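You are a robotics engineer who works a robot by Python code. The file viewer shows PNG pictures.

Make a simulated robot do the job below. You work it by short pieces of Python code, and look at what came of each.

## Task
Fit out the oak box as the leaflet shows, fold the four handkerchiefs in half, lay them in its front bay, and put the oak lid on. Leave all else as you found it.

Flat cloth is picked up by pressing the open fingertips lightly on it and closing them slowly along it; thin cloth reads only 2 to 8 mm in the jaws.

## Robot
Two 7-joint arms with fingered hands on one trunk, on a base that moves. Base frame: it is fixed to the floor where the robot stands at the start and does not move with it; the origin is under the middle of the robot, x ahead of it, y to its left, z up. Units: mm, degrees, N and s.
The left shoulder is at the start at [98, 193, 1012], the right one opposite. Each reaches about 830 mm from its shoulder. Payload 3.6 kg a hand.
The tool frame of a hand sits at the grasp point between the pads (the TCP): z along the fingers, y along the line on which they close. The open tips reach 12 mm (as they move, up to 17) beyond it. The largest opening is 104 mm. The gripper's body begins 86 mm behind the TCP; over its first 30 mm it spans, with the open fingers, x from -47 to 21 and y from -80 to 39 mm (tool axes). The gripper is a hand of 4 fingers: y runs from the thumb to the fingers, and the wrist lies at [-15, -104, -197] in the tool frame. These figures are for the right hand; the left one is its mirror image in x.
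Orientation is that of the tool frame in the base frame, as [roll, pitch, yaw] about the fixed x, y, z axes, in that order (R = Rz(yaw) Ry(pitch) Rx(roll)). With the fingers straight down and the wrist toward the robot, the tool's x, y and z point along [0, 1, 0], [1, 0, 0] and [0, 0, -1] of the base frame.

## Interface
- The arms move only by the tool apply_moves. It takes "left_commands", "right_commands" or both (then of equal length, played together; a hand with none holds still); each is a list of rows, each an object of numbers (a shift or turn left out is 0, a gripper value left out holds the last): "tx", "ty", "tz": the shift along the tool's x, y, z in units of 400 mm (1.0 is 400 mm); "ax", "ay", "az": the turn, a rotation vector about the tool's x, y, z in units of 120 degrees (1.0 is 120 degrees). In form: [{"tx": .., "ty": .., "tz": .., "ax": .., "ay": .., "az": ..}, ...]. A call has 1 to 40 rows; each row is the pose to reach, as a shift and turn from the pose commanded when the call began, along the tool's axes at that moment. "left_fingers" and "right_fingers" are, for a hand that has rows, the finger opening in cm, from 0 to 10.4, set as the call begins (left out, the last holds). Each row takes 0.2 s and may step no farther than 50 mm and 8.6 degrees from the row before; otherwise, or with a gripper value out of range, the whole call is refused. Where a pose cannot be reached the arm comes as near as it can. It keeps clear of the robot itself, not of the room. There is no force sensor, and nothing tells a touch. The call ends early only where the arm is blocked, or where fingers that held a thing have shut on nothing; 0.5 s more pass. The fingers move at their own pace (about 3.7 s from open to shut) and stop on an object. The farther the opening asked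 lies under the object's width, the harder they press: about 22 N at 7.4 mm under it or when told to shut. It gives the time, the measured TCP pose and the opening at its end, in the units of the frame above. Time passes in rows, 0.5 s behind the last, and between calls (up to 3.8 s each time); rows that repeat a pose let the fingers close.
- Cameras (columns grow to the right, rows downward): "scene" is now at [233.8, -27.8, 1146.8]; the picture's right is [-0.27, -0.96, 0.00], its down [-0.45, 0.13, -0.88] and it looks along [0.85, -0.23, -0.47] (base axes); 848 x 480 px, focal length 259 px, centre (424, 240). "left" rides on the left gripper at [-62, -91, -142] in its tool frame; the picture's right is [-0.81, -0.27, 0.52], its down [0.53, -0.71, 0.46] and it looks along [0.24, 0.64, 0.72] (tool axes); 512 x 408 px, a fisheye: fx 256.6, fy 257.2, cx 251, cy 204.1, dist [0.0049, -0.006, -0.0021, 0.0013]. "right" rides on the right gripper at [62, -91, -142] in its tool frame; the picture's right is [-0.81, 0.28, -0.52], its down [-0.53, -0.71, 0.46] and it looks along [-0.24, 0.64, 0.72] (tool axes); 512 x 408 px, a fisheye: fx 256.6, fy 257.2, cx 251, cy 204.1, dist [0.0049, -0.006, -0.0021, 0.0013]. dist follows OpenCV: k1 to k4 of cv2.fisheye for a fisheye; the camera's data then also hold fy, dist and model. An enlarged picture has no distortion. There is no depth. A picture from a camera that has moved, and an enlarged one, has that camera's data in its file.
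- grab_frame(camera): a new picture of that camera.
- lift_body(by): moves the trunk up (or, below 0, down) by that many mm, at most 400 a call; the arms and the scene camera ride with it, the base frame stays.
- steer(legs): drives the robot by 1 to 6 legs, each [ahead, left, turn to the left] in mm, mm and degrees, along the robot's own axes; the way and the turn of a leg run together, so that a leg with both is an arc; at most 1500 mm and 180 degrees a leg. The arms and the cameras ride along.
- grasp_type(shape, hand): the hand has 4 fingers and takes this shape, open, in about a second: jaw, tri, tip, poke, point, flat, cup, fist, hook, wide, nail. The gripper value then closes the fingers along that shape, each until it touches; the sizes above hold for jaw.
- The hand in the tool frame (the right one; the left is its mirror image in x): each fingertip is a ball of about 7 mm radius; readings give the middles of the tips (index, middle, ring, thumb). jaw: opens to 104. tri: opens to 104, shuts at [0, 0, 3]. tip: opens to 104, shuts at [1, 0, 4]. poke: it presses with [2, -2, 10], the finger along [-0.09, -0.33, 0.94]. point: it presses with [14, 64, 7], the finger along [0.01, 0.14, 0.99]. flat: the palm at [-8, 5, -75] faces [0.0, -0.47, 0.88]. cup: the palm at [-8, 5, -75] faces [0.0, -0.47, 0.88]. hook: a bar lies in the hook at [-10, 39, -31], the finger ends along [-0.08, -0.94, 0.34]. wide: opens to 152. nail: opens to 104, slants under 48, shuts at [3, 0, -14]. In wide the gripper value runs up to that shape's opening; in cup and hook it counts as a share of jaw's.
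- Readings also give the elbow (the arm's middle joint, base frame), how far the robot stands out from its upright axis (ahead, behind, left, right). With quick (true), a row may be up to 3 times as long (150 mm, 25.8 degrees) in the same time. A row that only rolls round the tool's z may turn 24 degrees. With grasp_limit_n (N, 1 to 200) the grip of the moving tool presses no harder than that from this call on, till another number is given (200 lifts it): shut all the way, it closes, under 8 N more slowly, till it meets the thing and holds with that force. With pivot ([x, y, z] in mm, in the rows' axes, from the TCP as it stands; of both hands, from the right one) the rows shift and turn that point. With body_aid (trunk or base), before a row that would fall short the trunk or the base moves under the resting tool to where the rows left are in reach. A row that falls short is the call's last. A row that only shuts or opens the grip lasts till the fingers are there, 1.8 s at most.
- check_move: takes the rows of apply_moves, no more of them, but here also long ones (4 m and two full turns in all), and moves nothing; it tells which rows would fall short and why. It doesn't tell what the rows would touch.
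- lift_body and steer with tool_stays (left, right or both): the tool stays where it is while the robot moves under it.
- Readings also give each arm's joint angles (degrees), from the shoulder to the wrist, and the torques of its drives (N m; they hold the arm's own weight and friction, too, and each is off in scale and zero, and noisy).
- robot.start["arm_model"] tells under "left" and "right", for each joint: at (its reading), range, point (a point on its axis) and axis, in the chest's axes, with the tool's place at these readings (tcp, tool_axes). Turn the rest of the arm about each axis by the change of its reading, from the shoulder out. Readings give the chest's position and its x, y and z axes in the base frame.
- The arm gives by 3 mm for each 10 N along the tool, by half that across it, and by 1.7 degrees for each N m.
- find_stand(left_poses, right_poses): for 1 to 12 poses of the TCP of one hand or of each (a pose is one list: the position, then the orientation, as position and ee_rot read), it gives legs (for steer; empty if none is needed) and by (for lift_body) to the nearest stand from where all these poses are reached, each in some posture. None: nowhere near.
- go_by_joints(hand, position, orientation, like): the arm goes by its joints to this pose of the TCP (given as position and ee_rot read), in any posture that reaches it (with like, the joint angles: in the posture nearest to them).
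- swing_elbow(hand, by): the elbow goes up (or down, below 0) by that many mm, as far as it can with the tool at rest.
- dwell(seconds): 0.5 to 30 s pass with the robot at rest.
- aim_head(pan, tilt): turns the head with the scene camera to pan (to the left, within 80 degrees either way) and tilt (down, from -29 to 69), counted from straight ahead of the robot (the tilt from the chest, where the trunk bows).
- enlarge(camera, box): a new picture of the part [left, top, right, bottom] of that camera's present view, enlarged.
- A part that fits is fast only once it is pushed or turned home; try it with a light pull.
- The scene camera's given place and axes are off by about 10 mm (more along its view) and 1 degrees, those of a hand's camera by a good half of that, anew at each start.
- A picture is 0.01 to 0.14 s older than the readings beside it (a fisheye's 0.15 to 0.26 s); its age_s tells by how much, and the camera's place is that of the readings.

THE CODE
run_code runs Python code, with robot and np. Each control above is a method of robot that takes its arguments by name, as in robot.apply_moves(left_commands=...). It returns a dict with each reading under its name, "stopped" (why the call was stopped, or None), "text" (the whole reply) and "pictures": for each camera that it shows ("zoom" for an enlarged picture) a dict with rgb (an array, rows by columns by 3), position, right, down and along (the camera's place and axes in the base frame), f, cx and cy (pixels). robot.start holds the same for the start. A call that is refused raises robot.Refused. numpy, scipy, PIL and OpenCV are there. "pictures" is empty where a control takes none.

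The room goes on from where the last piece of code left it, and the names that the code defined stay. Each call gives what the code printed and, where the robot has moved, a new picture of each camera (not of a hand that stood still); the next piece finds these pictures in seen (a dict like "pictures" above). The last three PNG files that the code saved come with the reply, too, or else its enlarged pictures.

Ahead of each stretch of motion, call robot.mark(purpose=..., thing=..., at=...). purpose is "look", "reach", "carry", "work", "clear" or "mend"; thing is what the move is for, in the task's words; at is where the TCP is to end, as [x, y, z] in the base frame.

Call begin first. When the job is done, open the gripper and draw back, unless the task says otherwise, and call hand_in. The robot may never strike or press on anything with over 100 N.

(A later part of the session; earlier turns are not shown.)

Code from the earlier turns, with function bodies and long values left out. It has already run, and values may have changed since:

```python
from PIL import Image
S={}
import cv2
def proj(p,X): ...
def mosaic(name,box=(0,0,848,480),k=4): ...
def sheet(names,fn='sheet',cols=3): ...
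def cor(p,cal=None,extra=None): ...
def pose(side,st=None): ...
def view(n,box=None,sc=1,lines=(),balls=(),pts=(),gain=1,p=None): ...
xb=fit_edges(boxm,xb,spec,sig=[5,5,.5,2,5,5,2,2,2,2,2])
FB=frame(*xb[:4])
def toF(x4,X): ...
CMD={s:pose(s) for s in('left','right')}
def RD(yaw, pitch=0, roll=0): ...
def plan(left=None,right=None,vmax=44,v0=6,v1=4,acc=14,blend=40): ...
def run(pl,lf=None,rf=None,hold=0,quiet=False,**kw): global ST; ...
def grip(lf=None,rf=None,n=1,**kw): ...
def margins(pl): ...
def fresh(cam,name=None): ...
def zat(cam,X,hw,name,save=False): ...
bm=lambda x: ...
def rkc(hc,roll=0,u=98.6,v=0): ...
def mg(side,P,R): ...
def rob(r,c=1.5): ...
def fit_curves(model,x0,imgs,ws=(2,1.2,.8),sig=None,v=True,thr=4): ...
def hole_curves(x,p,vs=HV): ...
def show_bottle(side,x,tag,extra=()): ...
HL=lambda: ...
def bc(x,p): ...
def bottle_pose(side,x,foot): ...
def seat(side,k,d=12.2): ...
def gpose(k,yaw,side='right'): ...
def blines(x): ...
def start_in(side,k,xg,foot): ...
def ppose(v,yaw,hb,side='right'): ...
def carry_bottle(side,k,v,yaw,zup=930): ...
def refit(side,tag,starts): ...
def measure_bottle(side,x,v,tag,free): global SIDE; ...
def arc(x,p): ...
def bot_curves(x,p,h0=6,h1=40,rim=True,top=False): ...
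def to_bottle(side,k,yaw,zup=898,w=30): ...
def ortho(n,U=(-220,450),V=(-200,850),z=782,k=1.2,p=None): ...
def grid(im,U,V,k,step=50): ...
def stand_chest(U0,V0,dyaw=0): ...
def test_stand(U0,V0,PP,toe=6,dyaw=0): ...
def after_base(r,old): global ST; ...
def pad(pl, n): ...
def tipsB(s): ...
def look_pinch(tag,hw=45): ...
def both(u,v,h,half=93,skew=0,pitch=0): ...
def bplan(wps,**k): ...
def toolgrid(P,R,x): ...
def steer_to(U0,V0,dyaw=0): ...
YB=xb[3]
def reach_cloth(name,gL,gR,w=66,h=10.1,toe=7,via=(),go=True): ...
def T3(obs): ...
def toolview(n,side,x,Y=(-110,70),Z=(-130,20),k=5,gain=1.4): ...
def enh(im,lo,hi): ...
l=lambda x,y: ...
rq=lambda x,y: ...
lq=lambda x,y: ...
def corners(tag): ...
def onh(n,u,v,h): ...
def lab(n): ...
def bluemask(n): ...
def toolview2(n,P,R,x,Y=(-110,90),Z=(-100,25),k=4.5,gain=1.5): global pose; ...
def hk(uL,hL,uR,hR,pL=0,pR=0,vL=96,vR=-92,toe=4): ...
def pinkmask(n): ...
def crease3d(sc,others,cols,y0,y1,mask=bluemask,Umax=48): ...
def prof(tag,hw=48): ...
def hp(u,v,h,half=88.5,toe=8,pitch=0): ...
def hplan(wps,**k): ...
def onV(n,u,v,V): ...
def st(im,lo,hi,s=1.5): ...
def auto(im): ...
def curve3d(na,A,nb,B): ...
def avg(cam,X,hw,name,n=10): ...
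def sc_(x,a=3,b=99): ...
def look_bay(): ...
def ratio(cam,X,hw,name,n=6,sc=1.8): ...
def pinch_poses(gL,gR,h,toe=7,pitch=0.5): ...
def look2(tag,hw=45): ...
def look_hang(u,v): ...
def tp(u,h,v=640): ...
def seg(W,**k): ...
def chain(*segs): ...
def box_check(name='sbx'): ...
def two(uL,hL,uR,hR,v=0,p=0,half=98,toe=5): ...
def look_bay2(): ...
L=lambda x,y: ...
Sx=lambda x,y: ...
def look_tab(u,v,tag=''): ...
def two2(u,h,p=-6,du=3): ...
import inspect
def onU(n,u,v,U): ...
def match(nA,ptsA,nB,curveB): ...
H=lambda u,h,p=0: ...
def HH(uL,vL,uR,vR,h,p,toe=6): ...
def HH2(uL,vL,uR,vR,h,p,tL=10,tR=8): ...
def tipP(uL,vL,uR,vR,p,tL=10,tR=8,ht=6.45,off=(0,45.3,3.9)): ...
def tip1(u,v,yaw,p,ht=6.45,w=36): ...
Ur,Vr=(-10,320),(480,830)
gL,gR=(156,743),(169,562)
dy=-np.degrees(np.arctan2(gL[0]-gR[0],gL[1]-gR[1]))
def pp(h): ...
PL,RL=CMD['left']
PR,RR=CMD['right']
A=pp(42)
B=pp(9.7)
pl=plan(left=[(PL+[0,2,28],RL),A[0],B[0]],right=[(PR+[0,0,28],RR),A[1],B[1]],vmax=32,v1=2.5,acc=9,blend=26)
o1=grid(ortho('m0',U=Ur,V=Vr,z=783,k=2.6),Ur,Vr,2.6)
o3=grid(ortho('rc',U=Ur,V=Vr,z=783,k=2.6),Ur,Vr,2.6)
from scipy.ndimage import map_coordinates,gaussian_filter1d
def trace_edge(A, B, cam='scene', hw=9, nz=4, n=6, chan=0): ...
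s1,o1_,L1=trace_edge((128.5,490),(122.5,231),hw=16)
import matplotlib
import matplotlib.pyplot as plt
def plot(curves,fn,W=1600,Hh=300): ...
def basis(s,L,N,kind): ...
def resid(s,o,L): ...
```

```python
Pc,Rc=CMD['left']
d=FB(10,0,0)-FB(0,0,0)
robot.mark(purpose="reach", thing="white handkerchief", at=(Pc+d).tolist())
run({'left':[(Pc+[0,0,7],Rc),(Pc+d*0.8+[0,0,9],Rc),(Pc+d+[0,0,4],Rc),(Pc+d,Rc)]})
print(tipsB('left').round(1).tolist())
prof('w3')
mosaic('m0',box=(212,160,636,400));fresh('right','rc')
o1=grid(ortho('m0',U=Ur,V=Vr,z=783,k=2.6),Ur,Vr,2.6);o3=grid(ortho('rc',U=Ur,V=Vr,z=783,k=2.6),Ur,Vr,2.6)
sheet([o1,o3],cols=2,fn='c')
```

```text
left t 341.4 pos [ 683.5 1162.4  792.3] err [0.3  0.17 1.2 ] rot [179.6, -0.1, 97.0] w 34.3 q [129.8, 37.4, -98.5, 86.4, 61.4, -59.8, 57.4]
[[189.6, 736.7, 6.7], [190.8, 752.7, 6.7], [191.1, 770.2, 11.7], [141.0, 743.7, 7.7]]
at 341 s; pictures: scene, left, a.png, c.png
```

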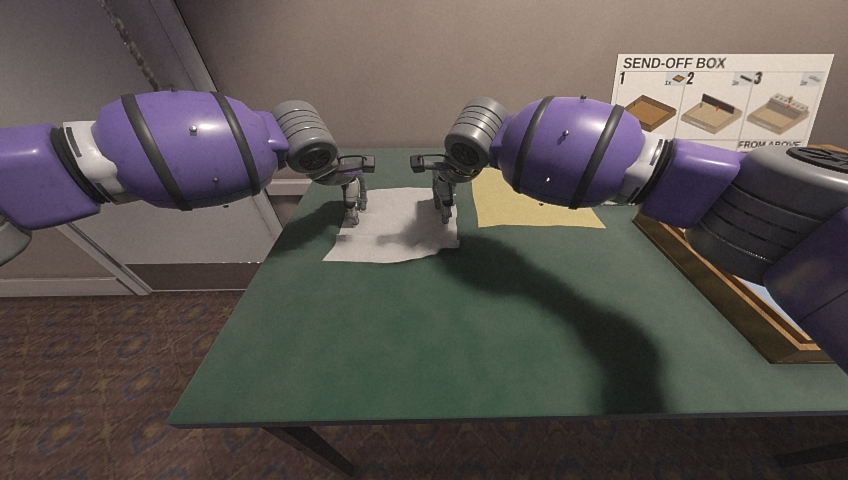

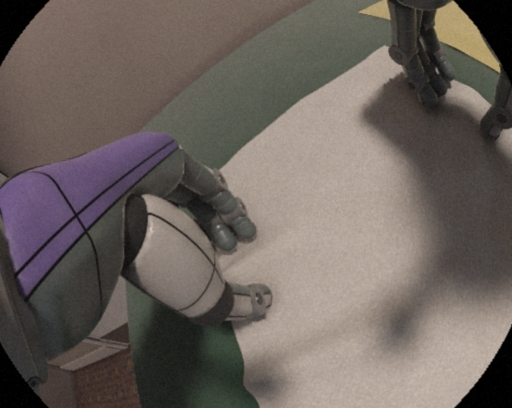

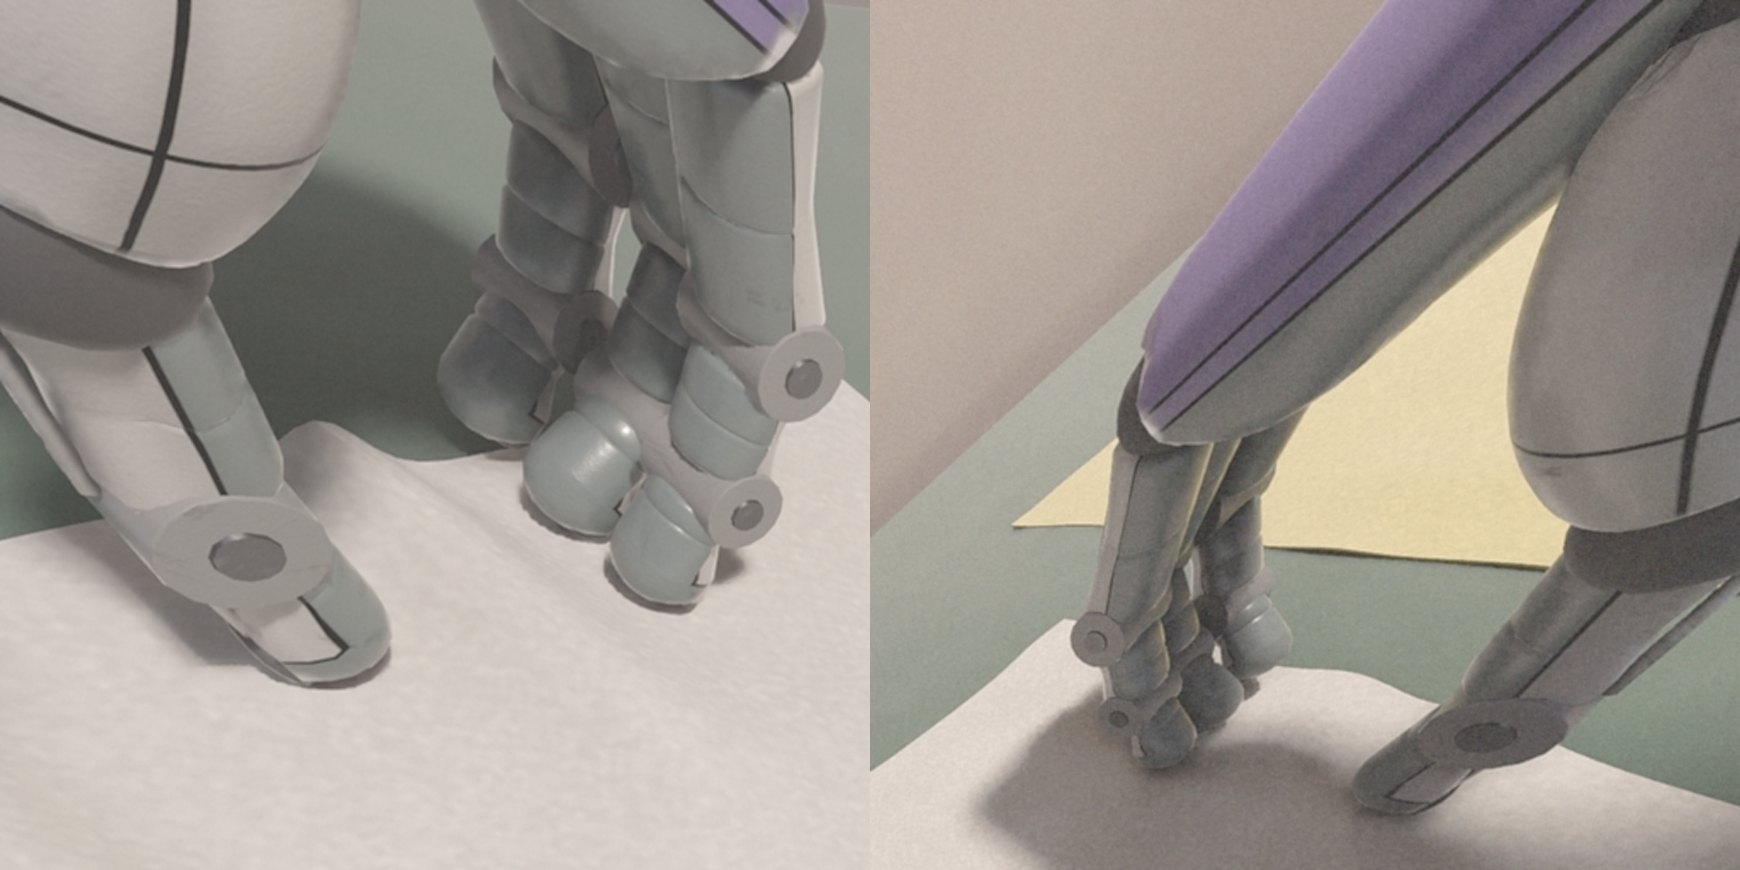

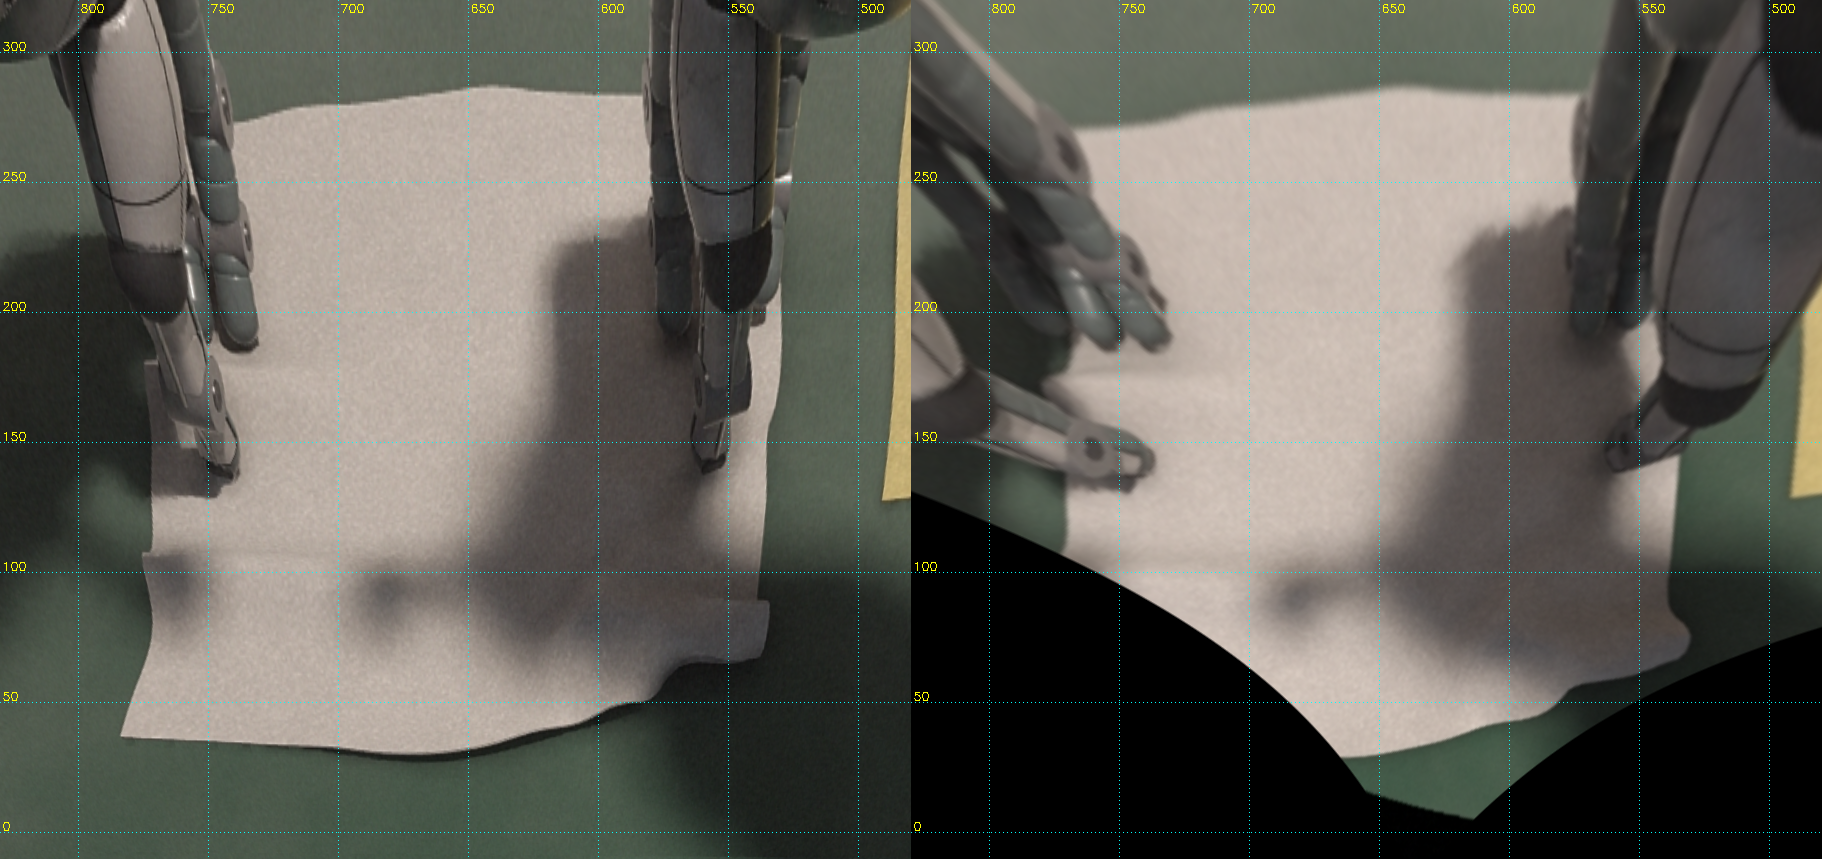

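```python
robot.mark(purpose="work", thing="white handkerchief", at=CMD['right'][0].tolist())
grip(0,0,n=1,grasp_limit_n=6)
for s in('left','right'):print(tipsB(s).round(1).tolist())
prof('w4')
mosaic('m0',box=(212,160,636,400))
Image.fromarray(grid(ortho('m0',U=Ur,V=Vr,z=783,k=2.6),Ur,Vr,2.6)).save('c.png')
```

```text
left t 343.9 pos [ 684.4 1162.4  793.8] err [1.2  0.17 2.7 ] rot [179.2, -0.1, 97.0] w 0.0 q [129.9, 37.4, -98.5, 86.5, 61.1, -59.7, 57.5]
right t 343.9 pos [714.1 983.4 794. ] err [ 0.28 -0.41  2.9 ] rot [180.0, 0.2, 107.7] w 0.0 q [122.8, 23.1, -87.2, 78.9, -123.0, 65.9, -127.2]
[[171.0, 735.3, 7.0], [169.5, 753.7, 7.0], [168.0, 771.2, 11.9], [156.3, 743.2, 8.5]]
[[172.1, 567.5, 8.7], [173.0, 551.4, 7.4], [173.9, 534.4, 12.7], [159.3, 559.6, 8.4]]
at 344 s; pictures: scene, right, left, a.png, c.png
```

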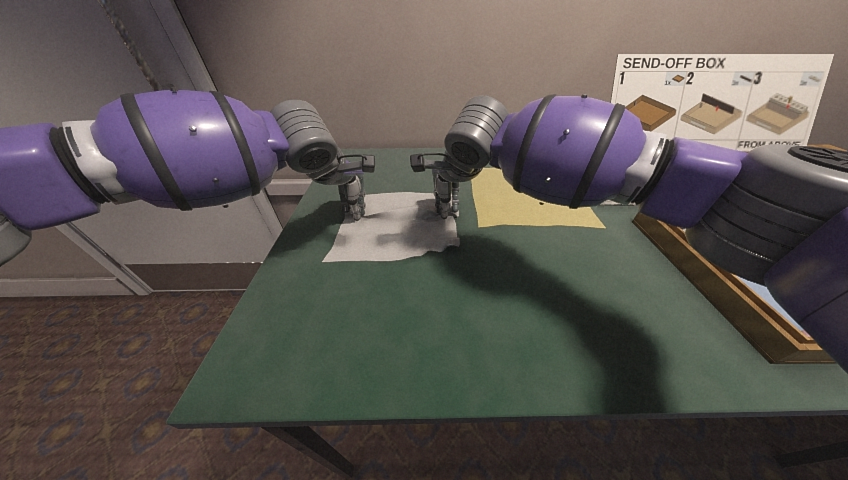

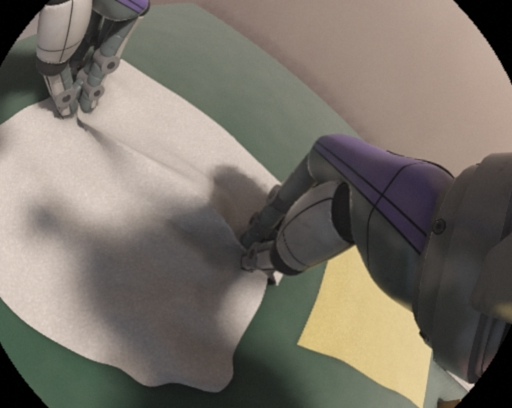

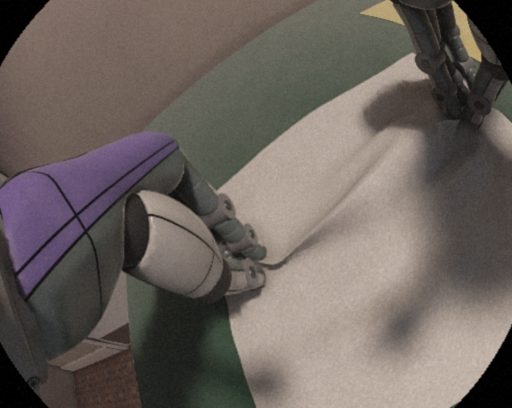

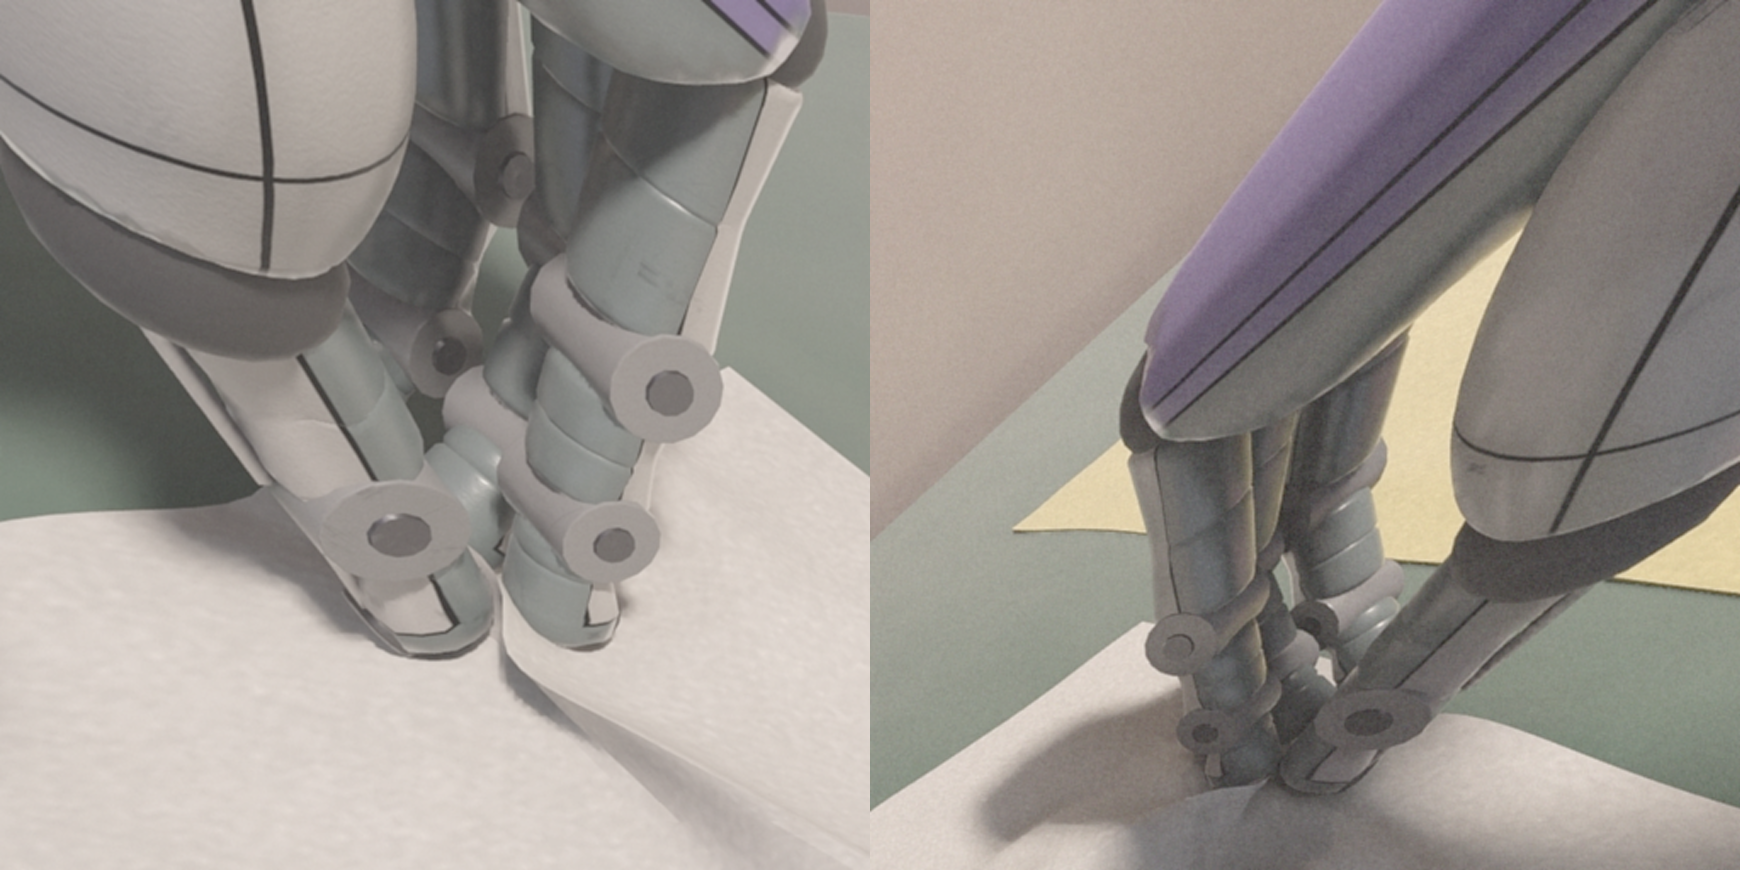

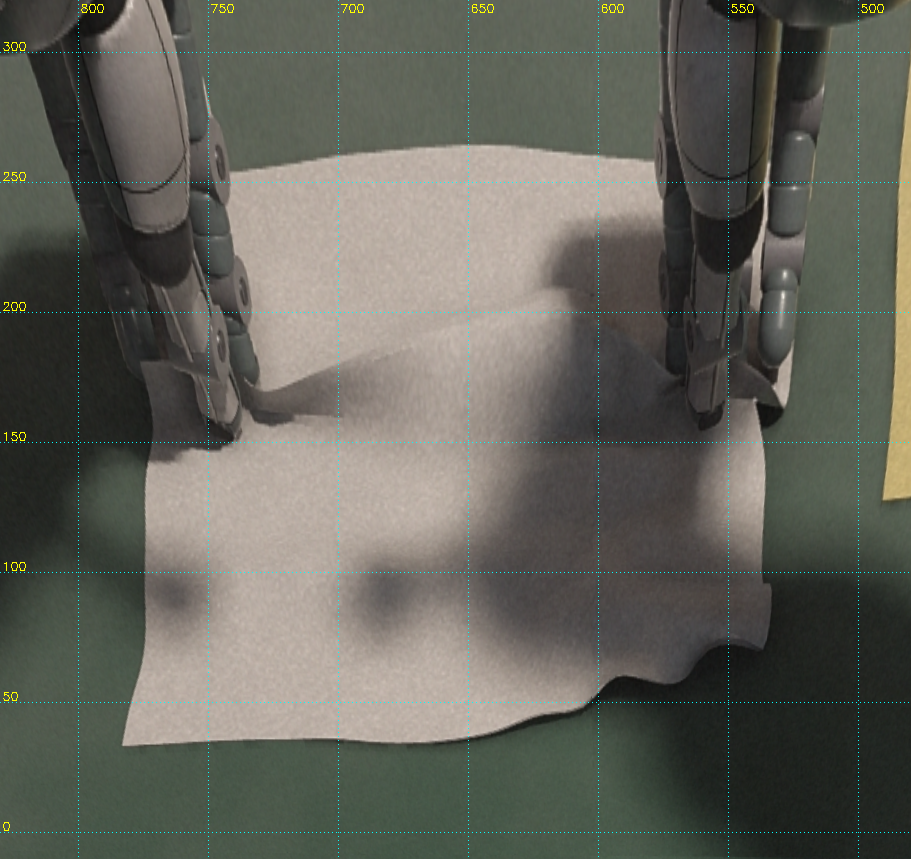

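```python
(PL,RL),(PR,RR)=CMD['left'],CMD['right']
E=hp(110,652.5,214,half=93,toe=6)
pl=plan(left=[(PL+[0,0,60],RL),(FB(150,744.5,130),E[0][1]),E[0]],right=[(PR+[0,0,60],RR),(FB(151,560.5,130),E[1][1]),E[1]],vmax=20,v0=3,v1=4,acc=3.5,blend=30);margins(pl)
robot.mark(purpose="carry", thing="white handkerchief", at=E[1][0].tolist())
run(pl)
look_hang(110,652)
```

```text
left [40, 39, 38, 37, 35, 33, 32, 30, 28, 27, 25, 24, 23, 22, 21, 21] [149.  41. -89.  92.  81. -79.  46.]
right [41, 42, 43, 43, 43, 41, 39, 37, 35, 34, 32, 31, 29, 28, 28, 27] [ 142.   25.  -78.   86. -108.   88. -126.]
left t 347.6 pos [ 628.  1155.7  994.5] err [ 0.52 -0.44 -0.9 ] rot [-179.7, 0.1, 92.8] w 0.0 q [150.2, 41.2, -90.2, 91.6, 81.7, -78.5, 46.2]
right t 347.6 pos [656.8 972.5 995.2] err [ 0.9   0.17 -0.2 ] rot [-179.7, 0.1, 104.8] w 0.0 q [141.8, 24.7, -77.8, 86.1, -108.2, 88.0, -126.0]
at 349 s; pictures: scene, right, left, a.png, b.png
```

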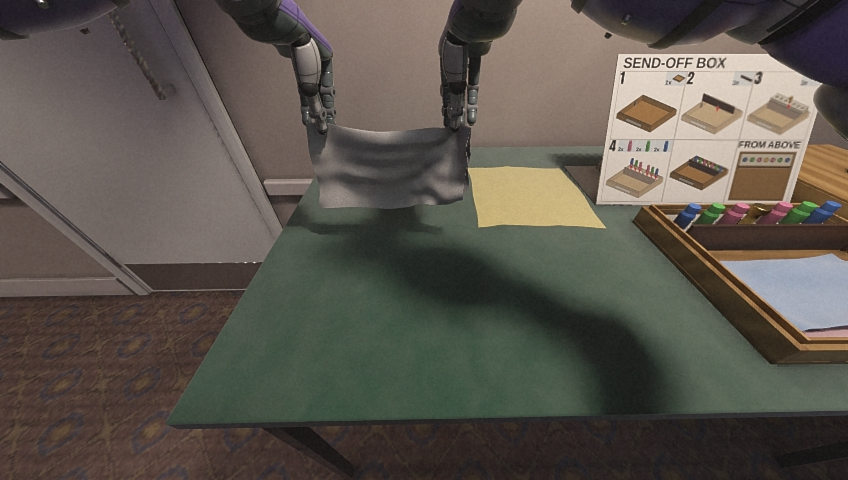

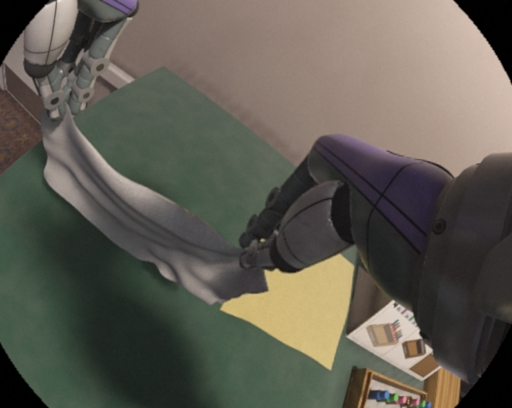

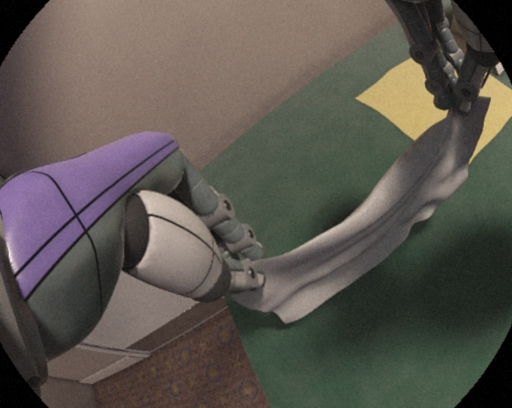

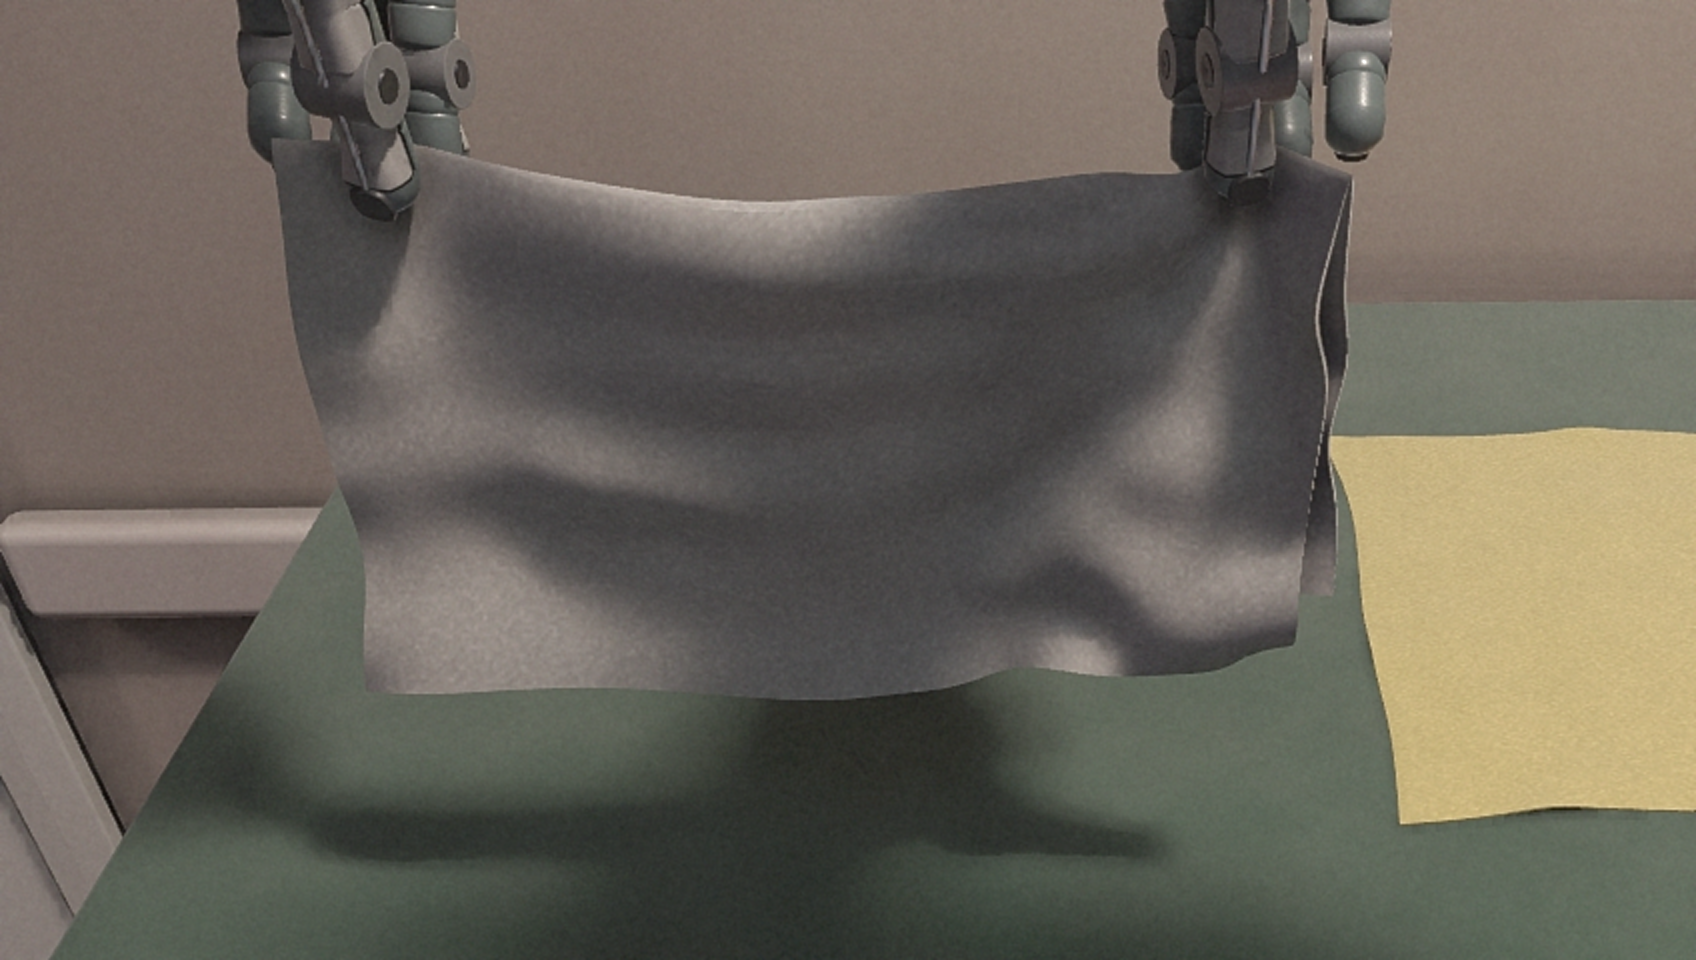

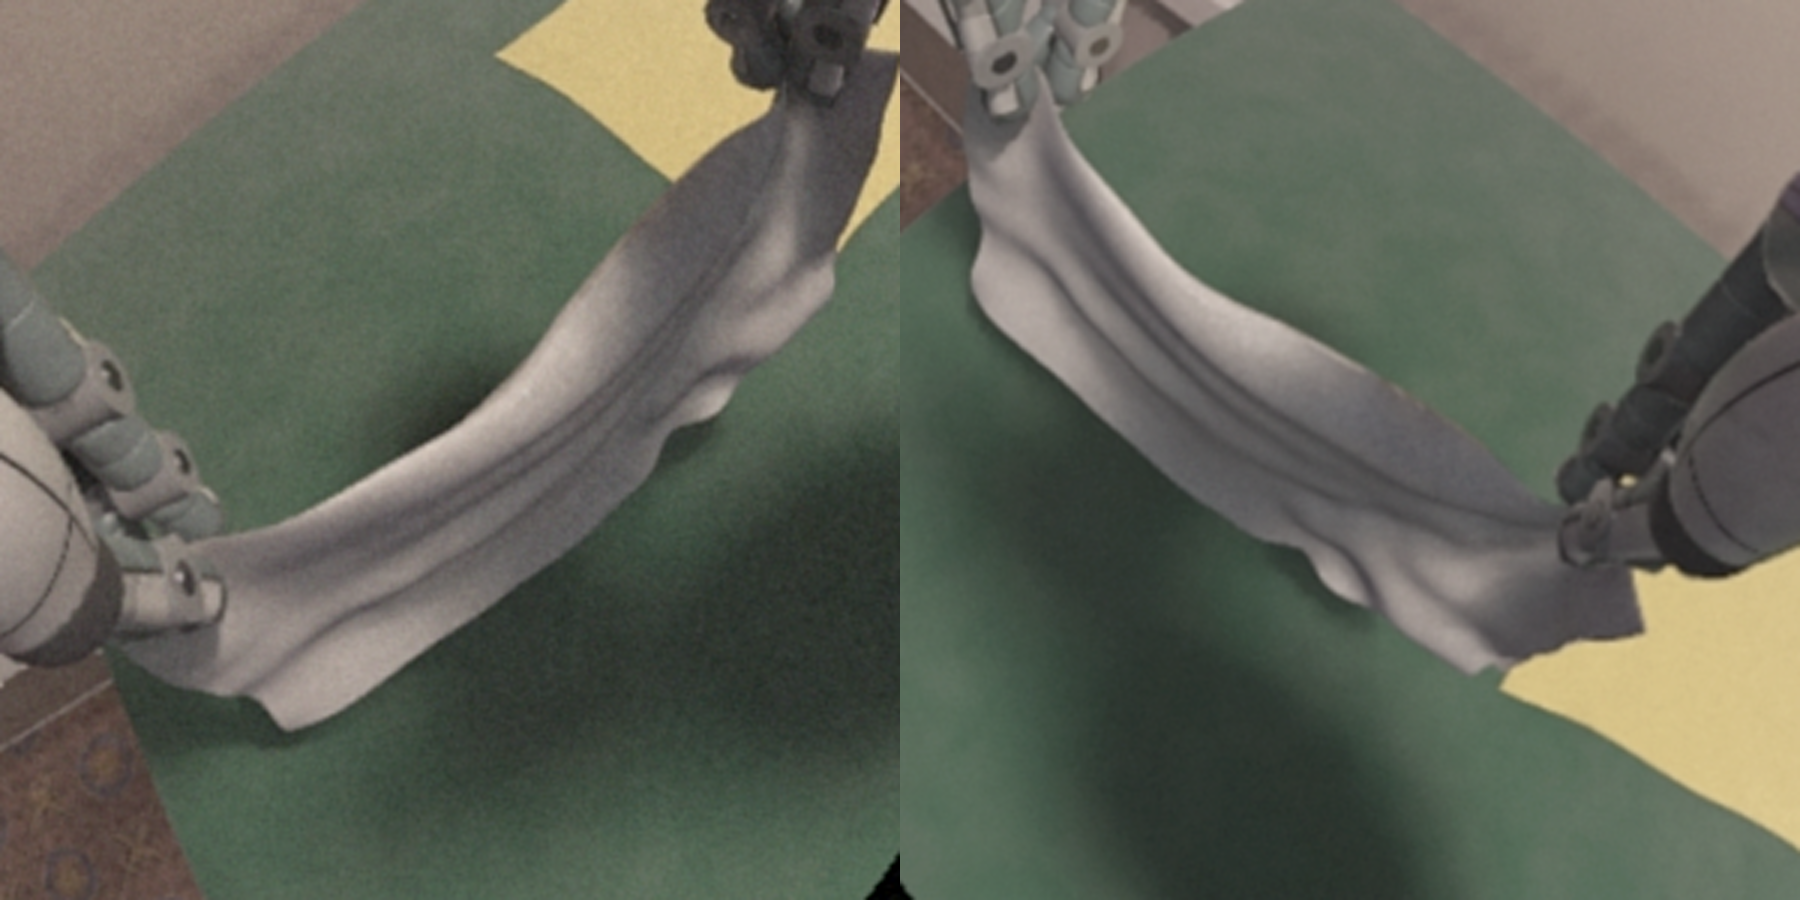

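```python
print('NL',T3([('sbh',367/2,691/2),('lbh',190+288/3,80+730/3)]))
print('NR',T3([('sbh',1296/2,643/2),('lbh',190+833/3,80+295/3),('rbh',20+572/3,80+676/3)]))
print('topR',T3([('sbh',1352/2,176/2),('lbh',190+897/3,80+53/3),('rbh',20+744/3,80+631/3)]))
for nm,(u,v) in dict(FR=(1335,596),topL=(272,139),topmid=(760,202),nearmid=(800,699)).items():
    print(nm,[onU('sbh',u/2,v/2,U).tolist() for U in (95,110,125)])
avg('scene',FB(100,560,95),40,'z1',n=4);Image.fromarray(view('z1',gain=1.7,sc=2)).save('a.png')
```

```text
NL (array([101.9, 788. ,  72.1]), [0.7, 0.7])
NR (array([ 97.6, 533.5,  89.9]), [2.0, 1.7, 0.7])
topR (array([ 91.1, 535.9, 210.3]), [0.5, 0.5, 0.6])
FR [[95.0, 526.9, 104.5], [110.0, 523.8, 95.3], [125.0, 520.8, 86.0]]
topL [[95.0, 765.7, 218.4], [110.0, 772.1, 213.6], [125.0, 778.6, 208.9]]
topmid [[95.0, 663.5, 204.7], [110.0, 665.9, 199.4], [125.0, 668.3, 194.2]]
nearmid [[95.0, 667.9, 73.3], [110.0, 670.5, 62.9], [125.0, 673.1, 52.4]]
at 349 s; pictures: a.png
```

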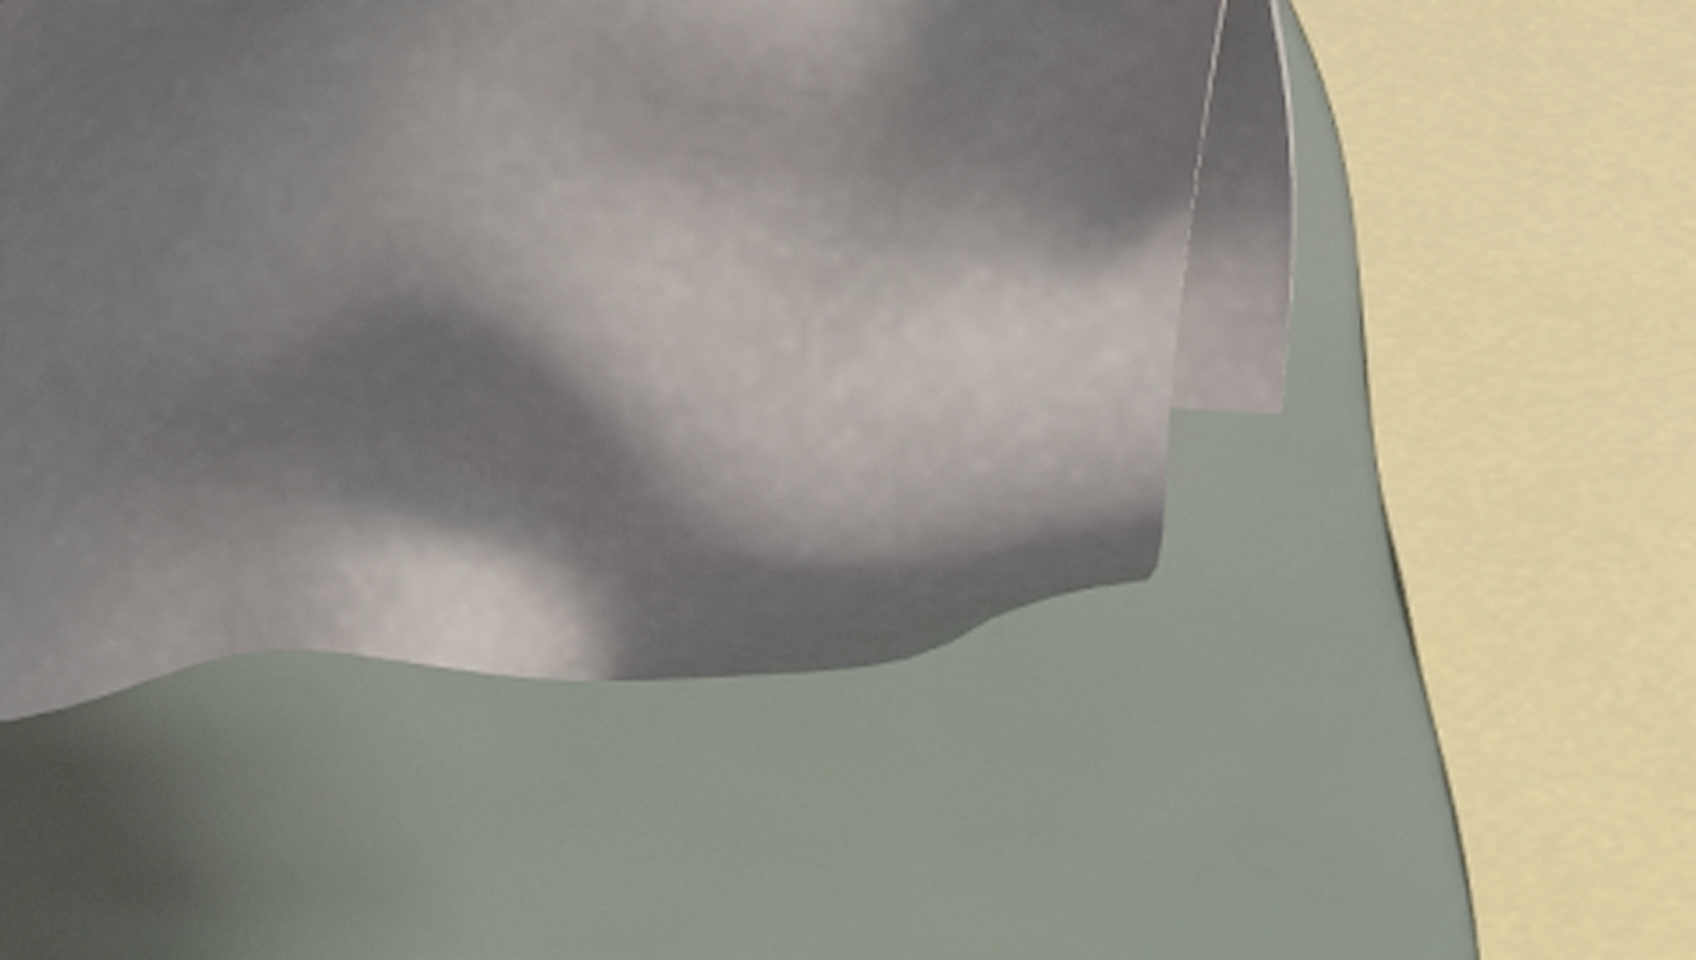

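```python
print(test_stand(-595,105,[(35,0,200),(35,0,160),(-90,0,30)]))
robot.mark(purpose="carry", thing="white handkerchief", at=FB(27,61,214).tolist())
steer_to(-595,105)
for s in('left','right'):print(toF(xb,pose(s)[0]).round(1))
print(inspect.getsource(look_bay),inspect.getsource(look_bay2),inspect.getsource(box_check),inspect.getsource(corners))
```

```text
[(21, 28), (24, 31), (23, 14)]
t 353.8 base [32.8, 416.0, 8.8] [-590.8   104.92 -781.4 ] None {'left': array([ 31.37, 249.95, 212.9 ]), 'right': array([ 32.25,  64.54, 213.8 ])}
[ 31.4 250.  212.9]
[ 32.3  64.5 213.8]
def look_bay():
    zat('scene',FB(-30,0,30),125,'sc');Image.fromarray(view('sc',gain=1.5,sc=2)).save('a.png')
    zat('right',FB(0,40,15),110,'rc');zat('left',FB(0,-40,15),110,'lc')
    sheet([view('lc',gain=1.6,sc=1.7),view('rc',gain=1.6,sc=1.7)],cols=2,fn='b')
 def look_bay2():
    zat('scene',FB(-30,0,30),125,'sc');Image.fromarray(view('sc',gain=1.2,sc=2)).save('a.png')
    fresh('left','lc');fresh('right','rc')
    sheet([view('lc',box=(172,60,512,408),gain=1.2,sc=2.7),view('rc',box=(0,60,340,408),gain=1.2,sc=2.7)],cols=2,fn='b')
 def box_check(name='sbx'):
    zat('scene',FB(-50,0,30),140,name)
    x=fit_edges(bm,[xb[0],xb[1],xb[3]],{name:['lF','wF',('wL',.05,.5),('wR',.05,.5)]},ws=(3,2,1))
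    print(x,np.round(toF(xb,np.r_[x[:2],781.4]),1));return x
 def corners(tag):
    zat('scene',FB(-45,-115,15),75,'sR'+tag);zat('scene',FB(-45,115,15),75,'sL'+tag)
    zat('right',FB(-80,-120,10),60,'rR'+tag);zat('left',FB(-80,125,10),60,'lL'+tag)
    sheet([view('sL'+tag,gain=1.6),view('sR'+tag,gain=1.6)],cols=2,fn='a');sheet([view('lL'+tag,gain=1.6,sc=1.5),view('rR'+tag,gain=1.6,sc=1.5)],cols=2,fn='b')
at 354 s; pictures: scene, right, left
```

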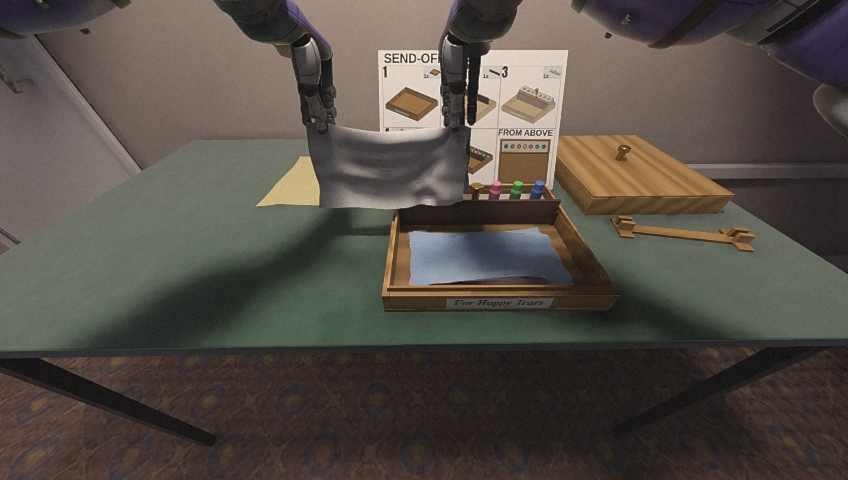

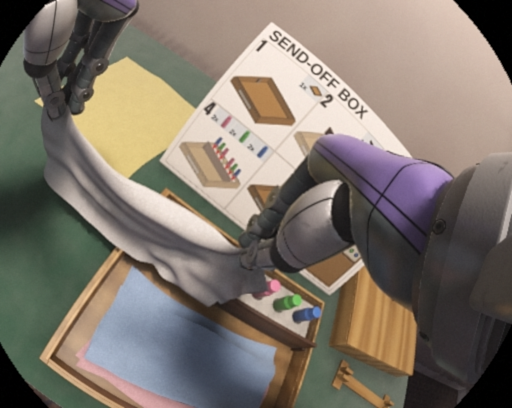

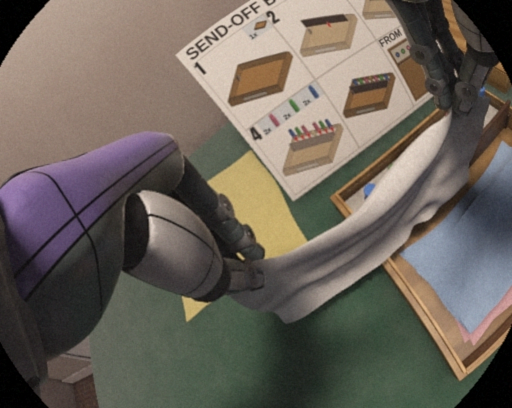

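```python
x=box_check()
zat('scene',FB(-30,0,30),125,'sc');Image.fromarray(view('sc',gain=1.3,sc=2)).save('a.png')
Ub,Vb=(-160,80),(-180,180)
fresh('right','rc');fresh('left','lc')
sheet([grid(ortho('rc',U=Ub,V=Vb,z=781.4+14,k=2.5),Ub,Vb,2.5),grid(ortho('sc',U=Ub,V=Vb,z=781.4+14,k=2.5),Ub,Vb,2.5)],cols=2,fn='b')
```

```text
sbx:lF n24 -0.00/0.09 | sbx:wF n24 0.01/0.08 | sbx:wL n24 0.06/0.04 | sbx:wR n15 -1.57/0.01 | 
[632.64 402.49   8.87] [-0.1 -0.1  0. ]
at 355 s; pictures: a.png, b.png
```

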